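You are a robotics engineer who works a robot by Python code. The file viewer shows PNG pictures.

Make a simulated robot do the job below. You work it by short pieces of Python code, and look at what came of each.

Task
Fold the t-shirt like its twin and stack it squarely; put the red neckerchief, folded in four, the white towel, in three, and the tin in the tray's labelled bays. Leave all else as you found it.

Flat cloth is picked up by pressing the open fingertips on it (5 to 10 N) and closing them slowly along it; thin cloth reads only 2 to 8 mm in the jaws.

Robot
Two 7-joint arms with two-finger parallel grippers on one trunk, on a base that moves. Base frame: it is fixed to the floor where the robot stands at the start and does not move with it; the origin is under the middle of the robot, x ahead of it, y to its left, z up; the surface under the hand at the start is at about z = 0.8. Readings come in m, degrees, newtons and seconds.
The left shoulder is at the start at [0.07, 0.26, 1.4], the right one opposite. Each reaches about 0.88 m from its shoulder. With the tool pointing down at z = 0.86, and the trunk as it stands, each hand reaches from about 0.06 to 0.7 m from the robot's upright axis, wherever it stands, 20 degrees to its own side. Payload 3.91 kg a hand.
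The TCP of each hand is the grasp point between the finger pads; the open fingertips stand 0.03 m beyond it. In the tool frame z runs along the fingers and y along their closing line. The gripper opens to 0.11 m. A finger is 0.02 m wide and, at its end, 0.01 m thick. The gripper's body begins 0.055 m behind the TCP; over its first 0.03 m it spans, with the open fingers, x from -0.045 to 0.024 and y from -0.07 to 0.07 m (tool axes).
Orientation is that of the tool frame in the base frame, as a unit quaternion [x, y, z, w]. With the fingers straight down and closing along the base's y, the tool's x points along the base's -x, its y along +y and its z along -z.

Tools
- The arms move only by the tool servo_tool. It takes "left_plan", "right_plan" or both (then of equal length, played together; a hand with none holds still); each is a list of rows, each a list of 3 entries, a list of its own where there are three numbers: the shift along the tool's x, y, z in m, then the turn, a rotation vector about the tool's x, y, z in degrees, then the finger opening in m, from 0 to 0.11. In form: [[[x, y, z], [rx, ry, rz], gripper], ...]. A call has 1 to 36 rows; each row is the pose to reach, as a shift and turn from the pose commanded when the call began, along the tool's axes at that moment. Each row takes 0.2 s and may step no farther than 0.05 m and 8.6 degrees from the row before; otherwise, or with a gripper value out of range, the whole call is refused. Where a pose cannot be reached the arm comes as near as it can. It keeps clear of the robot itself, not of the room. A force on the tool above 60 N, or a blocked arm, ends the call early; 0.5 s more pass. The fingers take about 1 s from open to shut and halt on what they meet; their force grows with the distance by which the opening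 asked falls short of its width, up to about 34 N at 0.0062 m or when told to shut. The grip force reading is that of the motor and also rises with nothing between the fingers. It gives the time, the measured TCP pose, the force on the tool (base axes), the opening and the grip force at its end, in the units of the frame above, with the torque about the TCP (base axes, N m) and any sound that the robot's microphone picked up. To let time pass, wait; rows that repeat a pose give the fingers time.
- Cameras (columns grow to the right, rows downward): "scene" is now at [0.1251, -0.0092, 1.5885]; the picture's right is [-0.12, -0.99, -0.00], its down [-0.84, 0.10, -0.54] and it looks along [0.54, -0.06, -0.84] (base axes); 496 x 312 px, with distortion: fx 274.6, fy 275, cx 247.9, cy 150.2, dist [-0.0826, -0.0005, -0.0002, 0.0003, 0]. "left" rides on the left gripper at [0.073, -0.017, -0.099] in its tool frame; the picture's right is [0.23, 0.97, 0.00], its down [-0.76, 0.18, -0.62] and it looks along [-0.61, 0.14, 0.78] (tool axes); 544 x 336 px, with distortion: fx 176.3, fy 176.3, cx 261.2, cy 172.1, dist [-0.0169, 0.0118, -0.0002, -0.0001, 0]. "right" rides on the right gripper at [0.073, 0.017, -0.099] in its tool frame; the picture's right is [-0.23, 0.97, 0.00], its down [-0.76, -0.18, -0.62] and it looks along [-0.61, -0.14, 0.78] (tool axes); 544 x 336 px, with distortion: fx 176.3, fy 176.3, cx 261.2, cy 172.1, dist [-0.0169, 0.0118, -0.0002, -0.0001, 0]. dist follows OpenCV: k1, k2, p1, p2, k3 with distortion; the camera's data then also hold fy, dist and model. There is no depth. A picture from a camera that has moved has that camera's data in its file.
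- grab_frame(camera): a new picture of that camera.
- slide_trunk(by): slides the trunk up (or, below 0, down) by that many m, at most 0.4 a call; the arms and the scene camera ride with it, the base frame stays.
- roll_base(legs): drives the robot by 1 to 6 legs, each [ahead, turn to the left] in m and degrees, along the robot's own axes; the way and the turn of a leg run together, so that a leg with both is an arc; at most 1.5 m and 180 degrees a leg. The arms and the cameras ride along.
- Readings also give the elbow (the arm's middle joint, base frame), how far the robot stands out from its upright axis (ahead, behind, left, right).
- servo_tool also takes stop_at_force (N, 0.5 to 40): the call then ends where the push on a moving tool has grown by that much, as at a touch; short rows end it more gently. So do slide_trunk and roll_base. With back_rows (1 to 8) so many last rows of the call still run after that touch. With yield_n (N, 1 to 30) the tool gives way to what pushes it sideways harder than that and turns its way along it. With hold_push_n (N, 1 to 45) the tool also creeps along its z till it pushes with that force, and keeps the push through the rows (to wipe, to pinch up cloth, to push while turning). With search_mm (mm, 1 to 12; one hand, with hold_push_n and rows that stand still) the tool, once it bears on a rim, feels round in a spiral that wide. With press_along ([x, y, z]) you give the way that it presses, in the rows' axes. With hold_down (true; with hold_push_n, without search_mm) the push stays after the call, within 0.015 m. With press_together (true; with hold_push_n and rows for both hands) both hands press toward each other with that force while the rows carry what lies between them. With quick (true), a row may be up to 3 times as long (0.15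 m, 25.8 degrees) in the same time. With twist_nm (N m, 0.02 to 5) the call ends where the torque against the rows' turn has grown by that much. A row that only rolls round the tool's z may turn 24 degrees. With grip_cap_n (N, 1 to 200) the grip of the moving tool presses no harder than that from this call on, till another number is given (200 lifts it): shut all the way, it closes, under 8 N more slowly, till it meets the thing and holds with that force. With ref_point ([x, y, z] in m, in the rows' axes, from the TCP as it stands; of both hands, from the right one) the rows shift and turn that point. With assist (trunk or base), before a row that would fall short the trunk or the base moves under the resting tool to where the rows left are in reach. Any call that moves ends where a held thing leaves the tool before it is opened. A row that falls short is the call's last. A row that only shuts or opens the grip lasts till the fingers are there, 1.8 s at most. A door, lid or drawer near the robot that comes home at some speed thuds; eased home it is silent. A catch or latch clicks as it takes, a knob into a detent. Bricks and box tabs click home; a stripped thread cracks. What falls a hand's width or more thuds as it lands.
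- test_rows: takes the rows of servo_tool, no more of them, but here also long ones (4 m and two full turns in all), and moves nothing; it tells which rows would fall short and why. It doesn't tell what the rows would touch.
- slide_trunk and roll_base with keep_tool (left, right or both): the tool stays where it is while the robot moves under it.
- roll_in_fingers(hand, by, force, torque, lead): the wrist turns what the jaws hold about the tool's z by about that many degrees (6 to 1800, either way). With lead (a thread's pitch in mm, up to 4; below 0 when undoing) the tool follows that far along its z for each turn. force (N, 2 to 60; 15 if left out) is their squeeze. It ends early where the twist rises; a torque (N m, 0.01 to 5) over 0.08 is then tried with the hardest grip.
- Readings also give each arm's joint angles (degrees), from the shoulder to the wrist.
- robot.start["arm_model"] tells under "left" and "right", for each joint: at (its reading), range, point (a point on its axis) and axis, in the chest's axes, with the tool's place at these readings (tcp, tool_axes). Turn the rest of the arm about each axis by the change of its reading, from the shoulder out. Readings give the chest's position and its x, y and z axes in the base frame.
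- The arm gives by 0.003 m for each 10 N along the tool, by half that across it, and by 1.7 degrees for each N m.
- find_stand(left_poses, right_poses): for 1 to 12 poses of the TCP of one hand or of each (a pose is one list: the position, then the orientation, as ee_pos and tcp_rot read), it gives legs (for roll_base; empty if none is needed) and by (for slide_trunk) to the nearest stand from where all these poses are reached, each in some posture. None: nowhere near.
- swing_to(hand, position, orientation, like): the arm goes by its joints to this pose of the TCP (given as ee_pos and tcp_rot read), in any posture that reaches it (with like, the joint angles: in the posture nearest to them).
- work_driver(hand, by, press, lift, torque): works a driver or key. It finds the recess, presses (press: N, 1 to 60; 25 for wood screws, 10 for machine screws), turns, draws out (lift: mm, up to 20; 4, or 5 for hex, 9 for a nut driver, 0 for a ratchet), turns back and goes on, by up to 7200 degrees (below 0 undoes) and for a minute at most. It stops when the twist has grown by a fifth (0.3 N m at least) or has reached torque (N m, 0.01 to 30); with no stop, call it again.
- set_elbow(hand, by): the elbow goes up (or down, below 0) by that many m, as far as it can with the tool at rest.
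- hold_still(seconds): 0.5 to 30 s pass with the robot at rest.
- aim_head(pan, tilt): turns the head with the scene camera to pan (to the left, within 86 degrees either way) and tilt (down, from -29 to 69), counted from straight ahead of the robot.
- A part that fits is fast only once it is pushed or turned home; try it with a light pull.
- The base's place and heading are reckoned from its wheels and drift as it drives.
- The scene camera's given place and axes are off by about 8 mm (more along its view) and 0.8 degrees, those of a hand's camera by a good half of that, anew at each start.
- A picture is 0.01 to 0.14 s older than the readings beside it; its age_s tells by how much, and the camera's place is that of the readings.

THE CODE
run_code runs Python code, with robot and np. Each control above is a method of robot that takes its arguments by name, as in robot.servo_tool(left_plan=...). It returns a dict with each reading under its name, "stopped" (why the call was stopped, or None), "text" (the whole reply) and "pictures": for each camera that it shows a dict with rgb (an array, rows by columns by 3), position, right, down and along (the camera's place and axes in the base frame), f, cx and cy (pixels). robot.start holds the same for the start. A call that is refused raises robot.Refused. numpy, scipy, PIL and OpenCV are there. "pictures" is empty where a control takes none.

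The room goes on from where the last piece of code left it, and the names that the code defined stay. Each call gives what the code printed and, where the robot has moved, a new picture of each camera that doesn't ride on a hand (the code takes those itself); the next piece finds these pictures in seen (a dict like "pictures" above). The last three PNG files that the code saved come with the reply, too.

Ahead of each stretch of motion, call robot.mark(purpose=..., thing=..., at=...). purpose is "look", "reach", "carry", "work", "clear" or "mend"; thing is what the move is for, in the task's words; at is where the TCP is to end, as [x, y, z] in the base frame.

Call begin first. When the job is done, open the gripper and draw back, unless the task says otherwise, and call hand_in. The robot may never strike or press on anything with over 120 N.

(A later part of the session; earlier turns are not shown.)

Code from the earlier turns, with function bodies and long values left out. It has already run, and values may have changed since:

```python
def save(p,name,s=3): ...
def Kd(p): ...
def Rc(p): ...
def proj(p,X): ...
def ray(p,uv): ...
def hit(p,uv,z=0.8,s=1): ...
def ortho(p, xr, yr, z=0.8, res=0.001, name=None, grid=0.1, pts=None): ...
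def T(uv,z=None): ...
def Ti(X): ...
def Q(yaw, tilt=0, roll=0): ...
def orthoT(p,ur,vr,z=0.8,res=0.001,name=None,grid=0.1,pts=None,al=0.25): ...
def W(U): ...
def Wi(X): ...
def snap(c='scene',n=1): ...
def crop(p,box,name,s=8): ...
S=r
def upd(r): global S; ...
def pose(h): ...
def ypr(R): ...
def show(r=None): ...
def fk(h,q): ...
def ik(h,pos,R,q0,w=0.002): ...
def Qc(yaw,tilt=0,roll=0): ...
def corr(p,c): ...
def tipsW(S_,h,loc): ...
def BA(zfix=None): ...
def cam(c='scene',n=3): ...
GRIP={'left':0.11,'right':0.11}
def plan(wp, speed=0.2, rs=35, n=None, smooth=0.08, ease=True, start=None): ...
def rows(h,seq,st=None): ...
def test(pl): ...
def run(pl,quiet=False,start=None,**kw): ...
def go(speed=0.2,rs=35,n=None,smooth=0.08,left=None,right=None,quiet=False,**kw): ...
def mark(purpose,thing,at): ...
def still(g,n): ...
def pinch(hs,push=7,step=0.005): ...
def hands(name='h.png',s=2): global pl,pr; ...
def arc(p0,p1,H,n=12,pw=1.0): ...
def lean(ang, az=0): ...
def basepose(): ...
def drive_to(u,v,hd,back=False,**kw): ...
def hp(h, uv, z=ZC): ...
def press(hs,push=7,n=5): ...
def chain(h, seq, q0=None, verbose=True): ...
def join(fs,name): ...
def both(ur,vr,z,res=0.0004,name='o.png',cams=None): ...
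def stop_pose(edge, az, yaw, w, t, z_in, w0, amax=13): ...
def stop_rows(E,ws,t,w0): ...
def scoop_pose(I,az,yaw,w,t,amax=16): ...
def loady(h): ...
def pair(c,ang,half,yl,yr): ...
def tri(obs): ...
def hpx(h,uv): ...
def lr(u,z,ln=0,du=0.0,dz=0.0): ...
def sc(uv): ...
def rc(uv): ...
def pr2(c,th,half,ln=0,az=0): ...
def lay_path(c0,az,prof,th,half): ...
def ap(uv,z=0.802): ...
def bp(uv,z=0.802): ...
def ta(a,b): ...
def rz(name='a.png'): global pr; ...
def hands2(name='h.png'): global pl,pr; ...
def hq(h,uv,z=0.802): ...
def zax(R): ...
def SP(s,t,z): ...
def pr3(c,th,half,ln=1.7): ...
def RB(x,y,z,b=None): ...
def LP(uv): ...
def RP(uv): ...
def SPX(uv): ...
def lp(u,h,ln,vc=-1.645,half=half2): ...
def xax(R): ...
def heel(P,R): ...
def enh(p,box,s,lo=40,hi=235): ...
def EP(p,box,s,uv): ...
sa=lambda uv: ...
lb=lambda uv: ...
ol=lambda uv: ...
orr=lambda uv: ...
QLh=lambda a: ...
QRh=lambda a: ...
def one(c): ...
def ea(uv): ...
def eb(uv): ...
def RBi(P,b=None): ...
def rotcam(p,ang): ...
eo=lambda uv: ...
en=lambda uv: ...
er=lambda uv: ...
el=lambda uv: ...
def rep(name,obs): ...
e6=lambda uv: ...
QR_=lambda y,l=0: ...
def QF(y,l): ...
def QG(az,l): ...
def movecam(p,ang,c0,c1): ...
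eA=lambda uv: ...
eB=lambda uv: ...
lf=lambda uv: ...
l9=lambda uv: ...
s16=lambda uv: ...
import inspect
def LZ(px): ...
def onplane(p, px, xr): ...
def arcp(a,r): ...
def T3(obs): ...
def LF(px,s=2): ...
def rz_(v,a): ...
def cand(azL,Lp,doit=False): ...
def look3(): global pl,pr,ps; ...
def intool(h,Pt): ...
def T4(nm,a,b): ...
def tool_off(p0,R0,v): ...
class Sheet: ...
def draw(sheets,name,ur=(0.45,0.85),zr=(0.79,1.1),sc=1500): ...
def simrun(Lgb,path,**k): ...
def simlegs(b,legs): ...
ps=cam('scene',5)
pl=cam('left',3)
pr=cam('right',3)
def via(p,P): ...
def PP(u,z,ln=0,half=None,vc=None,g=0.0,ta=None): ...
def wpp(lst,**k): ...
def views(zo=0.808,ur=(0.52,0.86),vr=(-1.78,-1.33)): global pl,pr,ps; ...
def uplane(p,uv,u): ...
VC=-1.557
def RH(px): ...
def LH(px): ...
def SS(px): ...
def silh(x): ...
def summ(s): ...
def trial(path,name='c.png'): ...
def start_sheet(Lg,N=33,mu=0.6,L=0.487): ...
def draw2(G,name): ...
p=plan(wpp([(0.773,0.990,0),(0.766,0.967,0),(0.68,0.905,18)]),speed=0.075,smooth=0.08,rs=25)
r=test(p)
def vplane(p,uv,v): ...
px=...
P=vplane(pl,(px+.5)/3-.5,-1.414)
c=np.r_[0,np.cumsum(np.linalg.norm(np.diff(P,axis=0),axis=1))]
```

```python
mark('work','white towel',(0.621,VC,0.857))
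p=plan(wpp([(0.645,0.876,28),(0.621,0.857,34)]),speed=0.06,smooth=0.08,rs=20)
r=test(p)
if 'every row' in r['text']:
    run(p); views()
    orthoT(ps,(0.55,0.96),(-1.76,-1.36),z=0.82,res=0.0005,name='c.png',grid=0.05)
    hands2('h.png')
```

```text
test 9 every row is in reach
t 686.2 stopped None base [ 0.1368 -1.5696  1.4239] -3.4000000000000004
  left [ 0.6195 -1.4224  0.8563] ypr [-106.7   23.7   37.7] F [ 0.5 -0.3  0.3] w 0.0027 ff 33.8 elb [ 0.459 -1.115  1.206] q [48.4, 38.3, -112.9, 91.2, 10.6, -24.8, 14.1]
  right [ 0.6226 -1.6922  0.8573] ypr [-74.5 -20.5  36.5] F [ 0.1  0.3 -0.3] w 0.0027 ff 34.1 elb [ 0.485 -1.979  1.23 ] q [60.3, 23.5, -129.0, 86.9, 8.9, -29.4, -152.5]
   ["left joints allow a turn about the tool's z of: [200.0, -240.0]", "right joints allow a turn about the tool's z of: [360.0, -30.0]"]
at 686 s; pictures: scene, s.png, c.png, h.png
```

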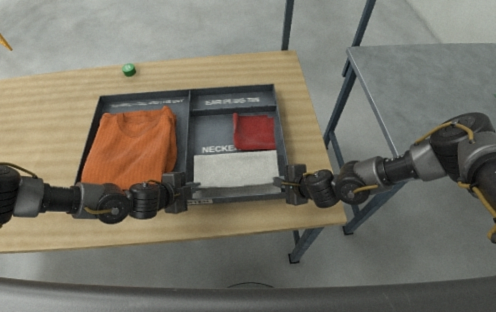

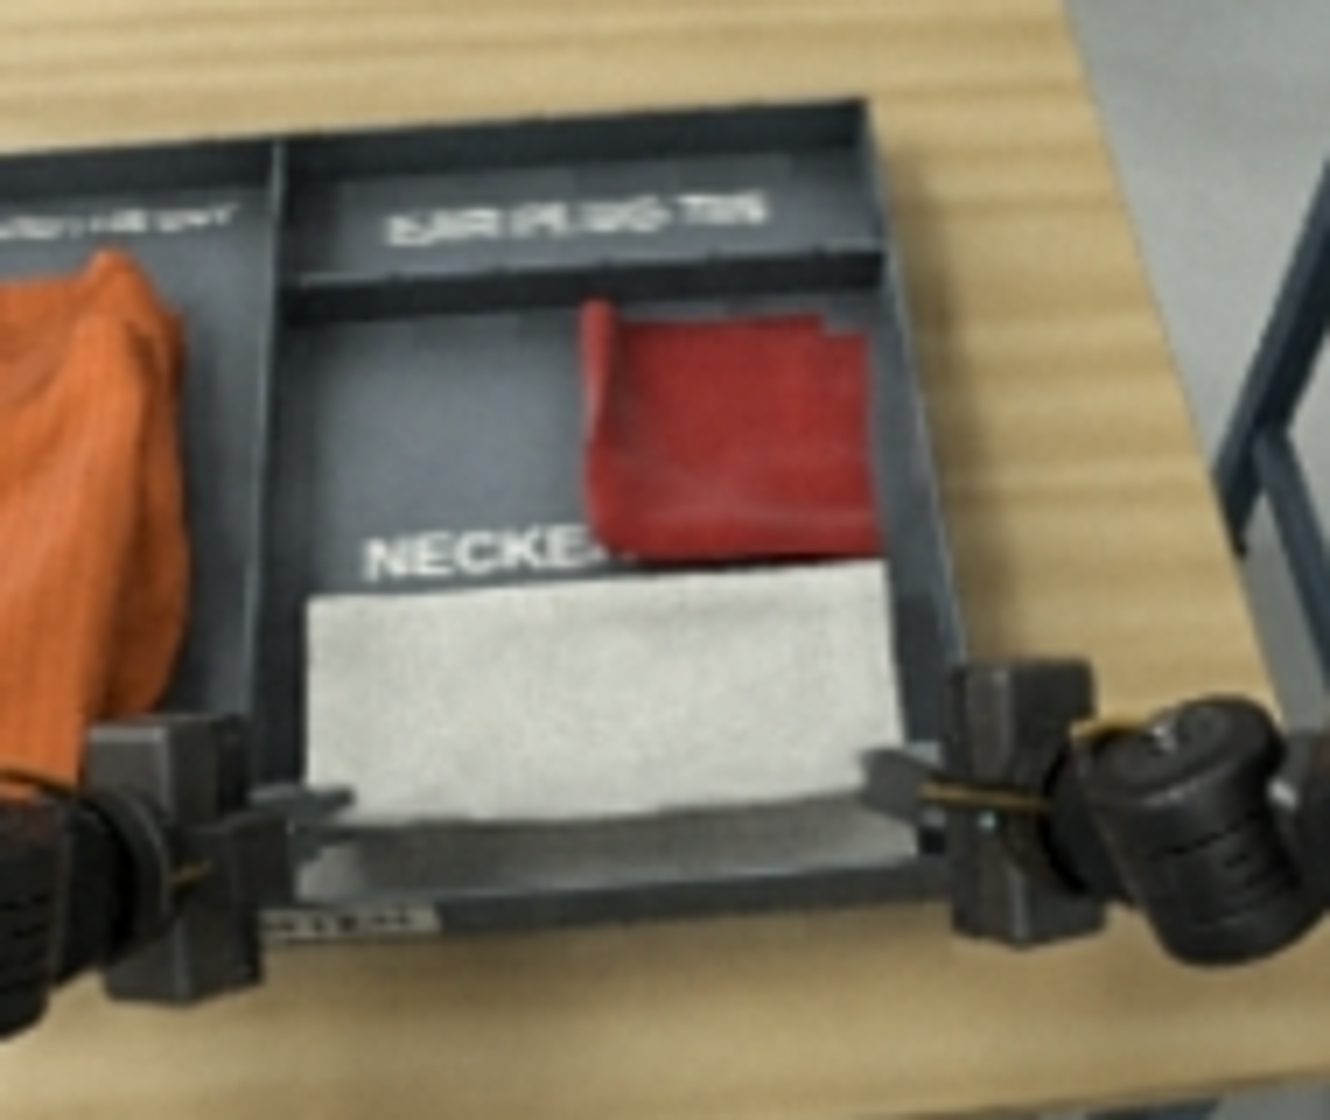

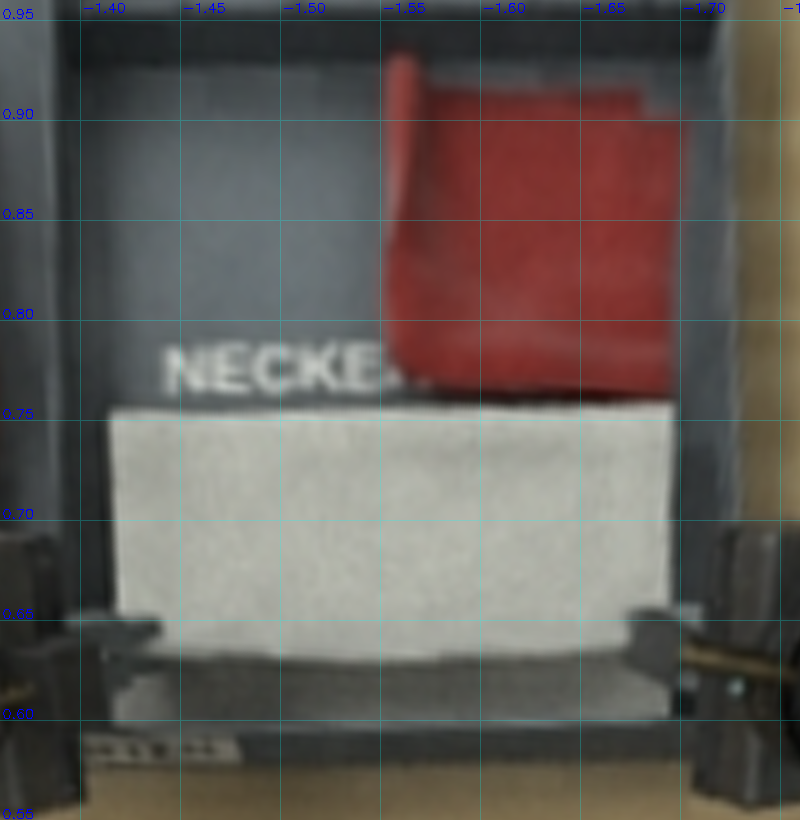

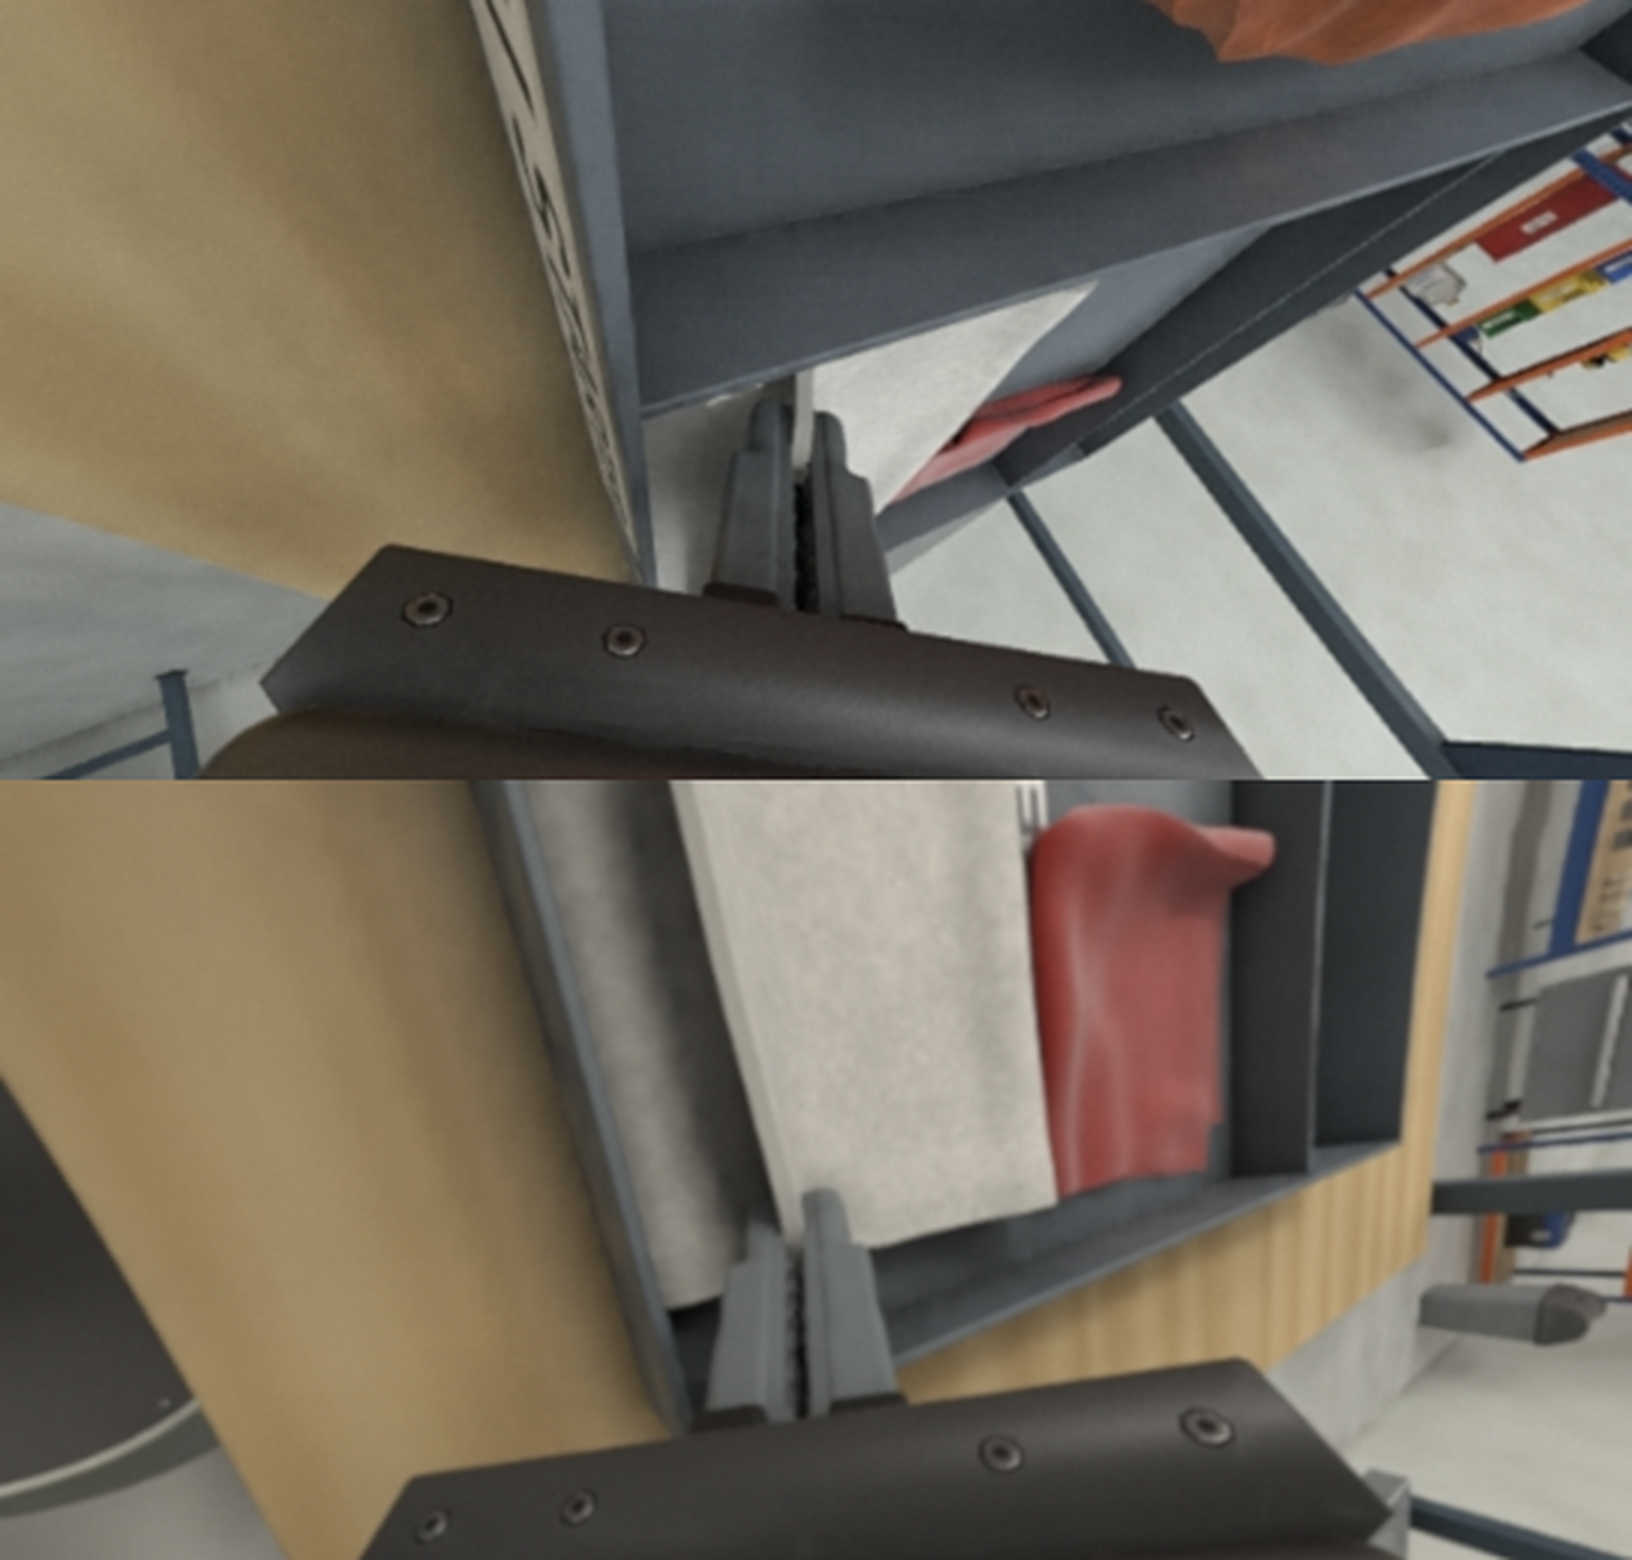

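```python
a,b=PP(0.621,0.857,34)
a1,b1=PP(0.624,0.863,32)
def outp(q,sg,d,dv): return (q[0]-zax(q[1])*d+np.array([0,sg*dv,0]),q[1],0.028)
p={'left':[(a[0],a[1],0.012),(a1[0],a1[1],0.028),(a1[0],a1[1],0.028),(a1[0],a1[1],0.028)],
   'right':[(b[0],b[1],0.012),(b1[0],b1[1],0.028),(b1[0],b1[1],0.028),(b1[0],b1[1],0.028)]}
G0=dict(GRIP); GRIP.update(left=0.028,right=0.028)
wp={'left':[(a1[0]+np.array([0.0,0.028,0.028]),a1[1],0.028),(a1[0]+np.array([-0.01,0.055,0.085]),a1[1],0.028)],
    'right':[(b1[0]+np.array([0.0,-0.028,0.028]),b1[1],0.028),(b1[0]+np.array([-0.01,-0.055,0.085]),b1[1],0.028)]}
p2=plan(wp,speed=0.07,start={'left':a1[:2],'right':b1[:2]}); GRIP.update(G0)
for h in p: p[h]+=p2[h]
r=test(p)
if 'every row' in r['text']:
    mark('clear','white towel',wp['right'][-1][0])
    run(p); views()
    orthoT(ps,(0.55,0.96),(-1.76,-1.36),z=0.822,res=0.0005,name='c.png',grid=0.05)
    hands2('h.png')
```

```text
test 14 every row is in reach
t 689.7 stopped None base [ 0.1366 -1.5698  1.4236] -3.4000000000000004
  left [ 0.6127 -1.3685  0.9487] ypr [-105.7   24.1   35.6] F [ 0.4 -0.3  0.1] w 0.0277 ff 0.1 elb [ 0.445 -1.044  1.28 ] q [58.1, 52.3, -112.0, 109.4, 0.1, -27.4, 18.2]
  right [ 0.6153 -1.747   0.9479] ypr [-75.6 -21.1  34.7] F [ 0.2  0.3 -0.4] w 0.0277 ff 0.0 elb [ 0.478 -2.052  1.304] q [71.6, 36.1, -128.4, 105.7, 1.1, -31.7, -150.2]
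   ["left joints allow a turn about the tool's z of: [200.0, -160.0]", "right joints allow a turn about the tool's z of: [350.0, -30.0]"]
at 690 s; pictures: scene, s.png, c.png, h.png
```

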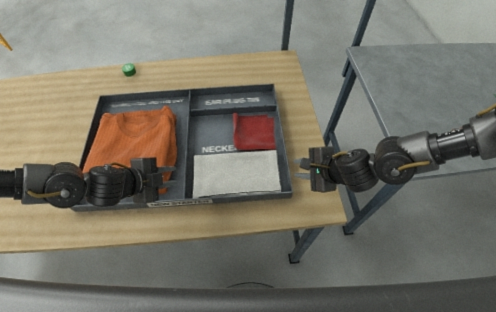

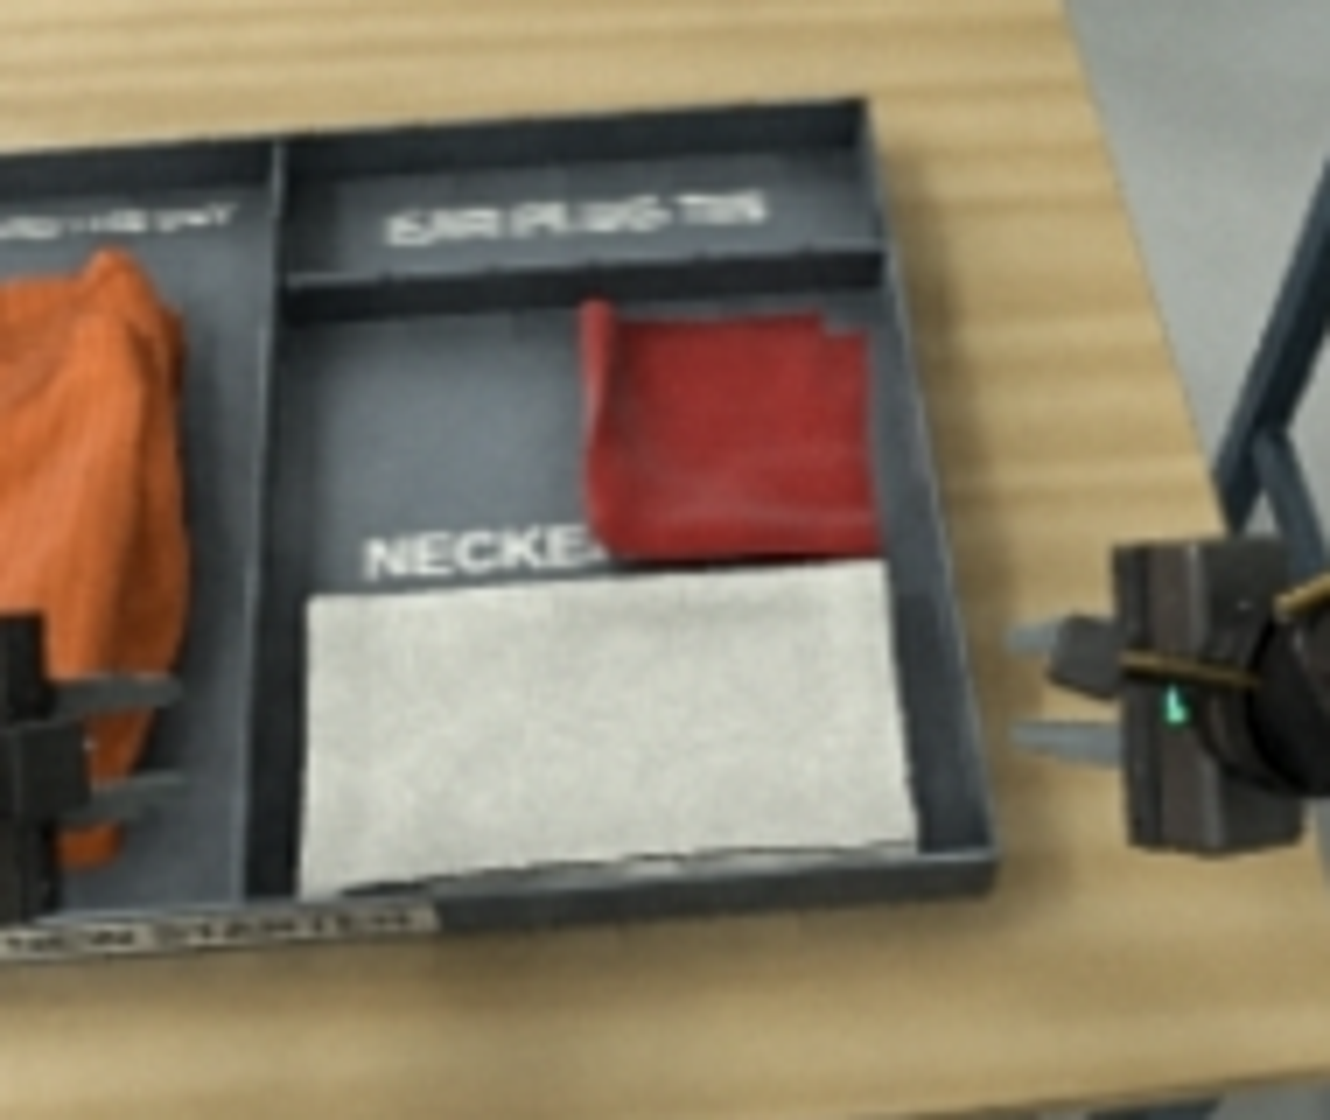

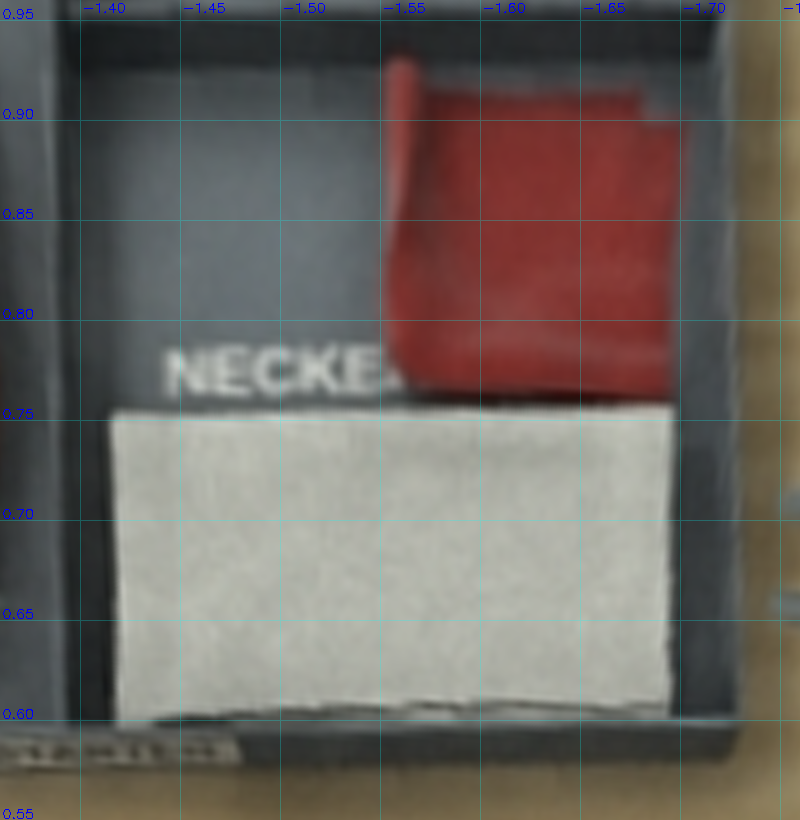

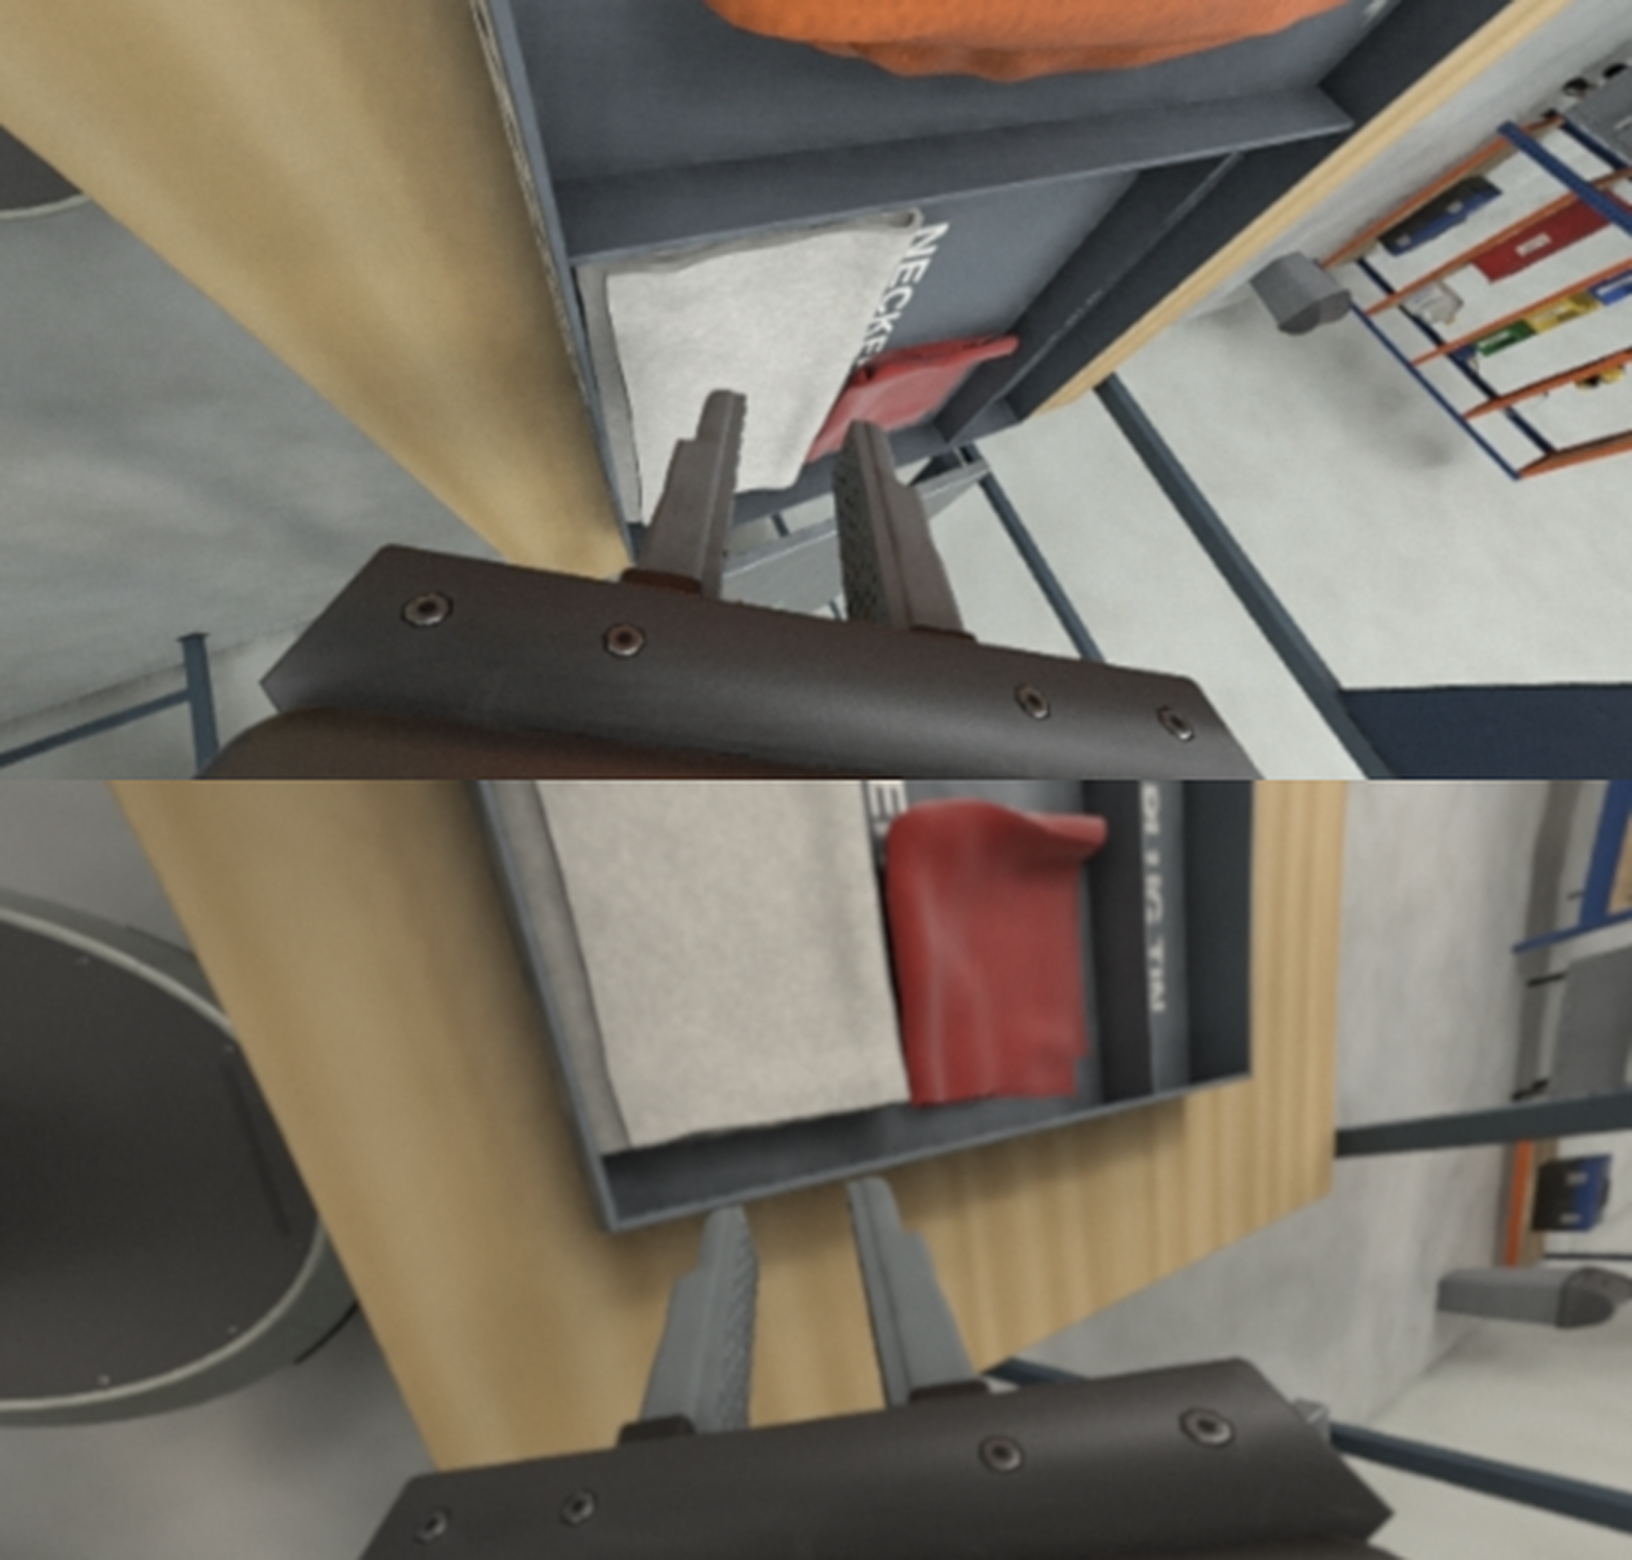

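```python
ps=cam('scene',6)
enh(ps,(110,55,150,90),24,20,230).save('s.png')
orthoT(ps,(0.35,1.35),(-1.95,-0.85),z=0.80,res=0.001,name='c.png',grid=0.1)
print('foot',Wi(hit(ps,[(293,261),(348,233)],z=0.0)).round(3))
print('near edge',Wi(hit(ps,[(20,250),(200,237),(345,221)],z=0.80)).round(3))
print(S['stands out'],S['trunk travel left (down, up)'])
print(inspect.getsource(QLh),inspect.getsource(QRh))
```

```text
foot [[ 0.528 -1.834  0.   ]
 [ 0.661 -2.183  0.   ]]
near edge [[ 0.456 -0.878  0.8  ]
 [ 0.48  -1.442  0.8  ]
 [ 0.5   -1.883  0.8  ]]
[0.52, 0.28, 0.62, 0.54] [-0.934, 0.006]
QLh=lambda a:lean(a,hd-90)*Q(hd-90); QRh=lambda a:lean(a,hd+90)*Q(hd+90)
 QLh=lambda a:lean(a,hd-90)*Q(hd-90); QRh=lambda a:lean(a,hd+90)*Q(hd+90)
at 690 s; pictures: s.png, c.png
```

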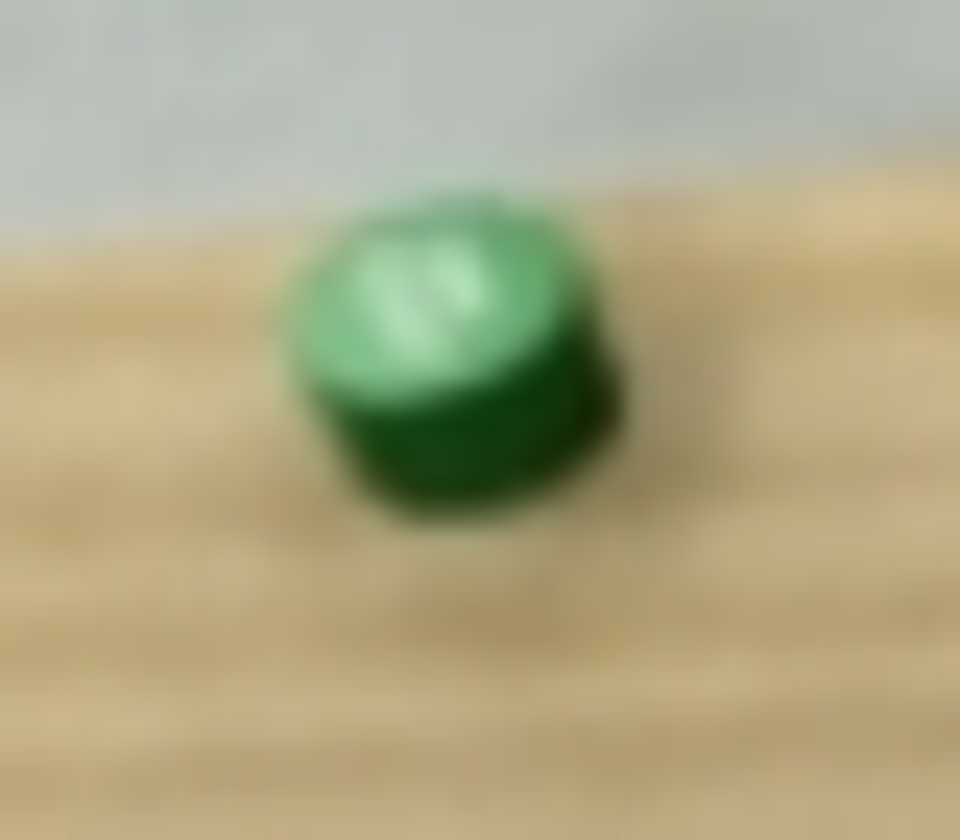

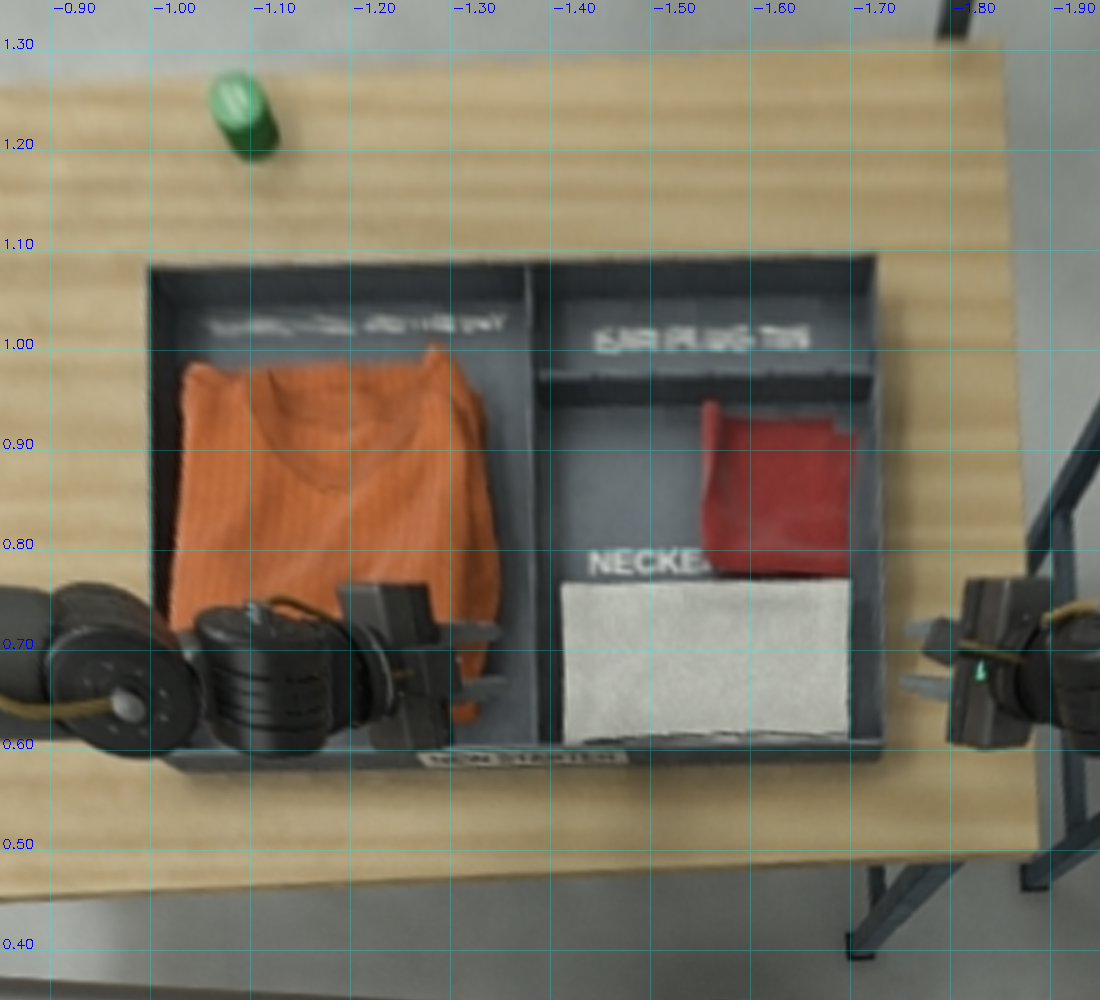

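```python
b=basepose()
legs=[[0.14,45],[0.14,-60]]
bu,bv,bh=simlegs(b,legs)
print('foot dist',np.hypot(bu-0.528,bv+1.834))
def QT(az,l): return lean(l,az)*Q(az-180)
tin=np.array([1.214,-1.104,0.8])
for ln,tz in ((35,1.27),(40,1.27),(35,1.30)):
    print(ln,tz)
    seq=[(RB(0.52,0.27,1.12),QT(b[2]+30,ln),(b[0],b[1],b[2],1.423)),
         (RB(0.52,0.27,1.12-(1.423-tz),(bu,bv,bh)),QT(bh+30,ln),(bu,bv,bh,tz)),
         (tin+[-0.06,-0.015,0.11],QT(14,ln),(bu,bv,bh,tz)),(tin+[-0.01,0,0.034],QT(14,ln),(bu,bv,bh,tz)),
         (np.array([1.1,-1.3,0.93]),QT(7,ln),(bu,bv,bh,tz)),(np.array([0.995,-1.53,0.84]),QT(0,ln),(bu,bv,bh,tz))]
    chain('left',seq)
```

```text
0.266 -1.525 41.6
0.396 -1.498 -18.4
foot dist 0.3605476383963794
35 1.27
l [ 0.672 -1.331  1.12 ] -3.4000000000000004 [ 107.   18. -136.  121.  -70.  -33.   43.] err 0.000 0.0 elb [ 0.58 -1.24  1.51]
l [ 0.975 -1.406  0.967] -18.4 [ 107.   18. -136.  121.  -70.  -33.   43.] err 0.000 0.0 elb [ 0.91 -1.3   1.35]
l [ 1.154 -1.119  0.91 ] -18.4 [ 102.   54. -146.   82.  -28.  -18.  -29.] err 0.000 0.0 elb [ 0.86 -1.07  1.29]
l [ 1.204 -1.104  0.834] -18.4 [  84.   45. -143.   55.  -18.   -6.  -29.] err 0.000 0.0 elb [ 0.89 -1.12  1.21]
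l [ 1.1  -1.3   0.93] -18.4 [ 104.   39. -141.  100.  -42.  -31.   -9.] err 0.000 0.0 elb [ 0.9  -1.15  1.32]
l [ 0.995 -1.53   0.84 ] -18.4 [  87.    7. -132.   92.  -57.  -38.   17.] err 0.000 0.0 elb [ 0.91 -1.37  1.23]
40 1.27
l [ 0.672 -1.331  1.12 ] -3.4000000000000004 [ 106.   13. -139.  123.  -73.  -37.   51.] err 0.000 0.0 elb [ 0.59 -1.27  1.5 ]
l [ 0.975 -1.406  0.967] -18.4 [ 106.   13. -139.  123.  -73.  -37.   51.] err 0.000 0.0 elb [ 0.91 -1.33  1.35]
l [ 1.154 -1.119  0.91 ] -18.4 [ 101.   56. -146.   84.  -24.  -25.  -30.] err 0.000 0.0 elb [ 0.86 -1.06  1.29]
l [ 1.204 -1.104  0.834] -18.4 [  83.   46. -144.   59.  -14.  -13.  -29.] err 0.000 0.0 elb [ 0.88 -1.11  1.21]
l [ 1.1  -1.3   0.93] -18.4 [ 102.   40. -141.  102.  -41.  -38.   -8.] err 0.000 0.0 elb [ 0.9  -1.15  1.31]
l [ 0.995 -1.53   0.84 ] -18.4 [  85.    6. -130.   92.  -62.  -45.   20.] err 0.000 0.0 elb [ 0.91 -1.37  1.21]
35 1.3
l [ 0.672 -1.331  1.12 ] -3.4000000000000004 [ 107.   18. -136.  121.  -70.  -33.   43.] err 0.000 0.0 elb [ 0.58 -1.24  1.51]
l [ 0.975 -1.406  0.997] -18.4 [ 107.   18. -136.  121.  -70.  -33.   43.] err 0.000 0.0 elb [ 0.91 -1.3   1.38]
l [ 1.154 -1.119  0.91 ] -18.4 [  97.   53. -146.   78.  -24.  -18.  -29.] err 0.000 0.0 elb [ 0.87 -1.07  1.3 ]
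l [ 1.204 -1.104  0.834] -18.4 [  78.   42. -143.   49.  -15.   -4.  -28.] err 0.000 0.0 elb [ 0.89 -1.13  1.22]
l [ 1.1  -1.3   0.93] -18.4 [  99.   39. -141.   97.  -39.  -32.  -10.] err 0.000 0.0 elb [ 0.91 -1.16  1.33]
l [ 0.995 -1.53   0.84 ] -18.4 [  83.    7. -131.   88.  -55.  -40.   13.] err 0.000 0.0 elb [ 0.91 -1.37  1.23]
at 690 s; pictures: none, as the robot has not moved
```

```python
hd=basepose()[2]
wp={'left':[(RB(0.55,0.33,1.13),QT(hd+28,32),0.075)],'right':[(RB(0.42,-0.25,1.17),QF(270,25),0.028)]}
p=plan(wp,speed=0.22,rs=36)
r=test(p)
if 'every row' in r['text']:
    mark('reach','tin',(1.204,-1.104,0.836))
    run(p,quiet=True)
    r=upd(robot.roll_base(legs=legs)); show(); hd=basepose()[2]
    if not r['stopped']:
        r=upd(robot.slide_trunk(by=-0.13)); show()
    ps=cam('scene',4); save(ps,'s.png',3)
    orthoT(ps,(0.45,1.35),(-1.85,-0.95),z=0.80,res=0.001,name='c.png',grid=0.05)
    hands2('h.png')
```

```text
test 13 every row is in reach
t 698.2 stopped None base [ 0.396  -1.4982  1.4234] -17.6
  left [ 1.021  -1.353   1.1296] ypr [-170.1  -31.7   -0.2] F [0.3 0.1 0.4] w 0.0737 ff 0.0 elb [ 0.905 -1.173  1.472] q [101.7, 36.5, -122.0, 114.5, -71.5, -32.4, 15.0]
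  right [ 0.7197 -1.865   1.17  ] ypr [-108.   -25.1    0.1] F [ 0.3  0.2 -0.2] w 0.0277 ff 0.0 elb [ 0.513 -2.118  1.488] q [109.6, 55.0, -121.5, 127.1, -47.6, 8.4, -109.0]
t 700.5 stopped None base [ 0.3952 -1.4974  1.2942] -17.6
  left [ 1.0205 -1.3523  1.0006] ypr [-170.   -31.9   -0.1] F [0.3 0.3 0.2] w 0.0737 ff 0.1 elb [ 0.904 -1.171  1.341] q [101.4, 36.6, -121.5, 114.4, -71.9, -32.5, 15.0]
  right [ 0.7189 -1.8645  1.0413] ypr [-107.9  -25.1    0.2] F [ 0.2  0.3 -0.3] w 0.0277 ff 0.0 elb [ 0.513 -2.118  1.359] q [109.6, 55.1, -121.5, 127.1, -47.6, 8.4, -109.0]
at 701 s; pictures: scene, s.png, c.png, h.png
```

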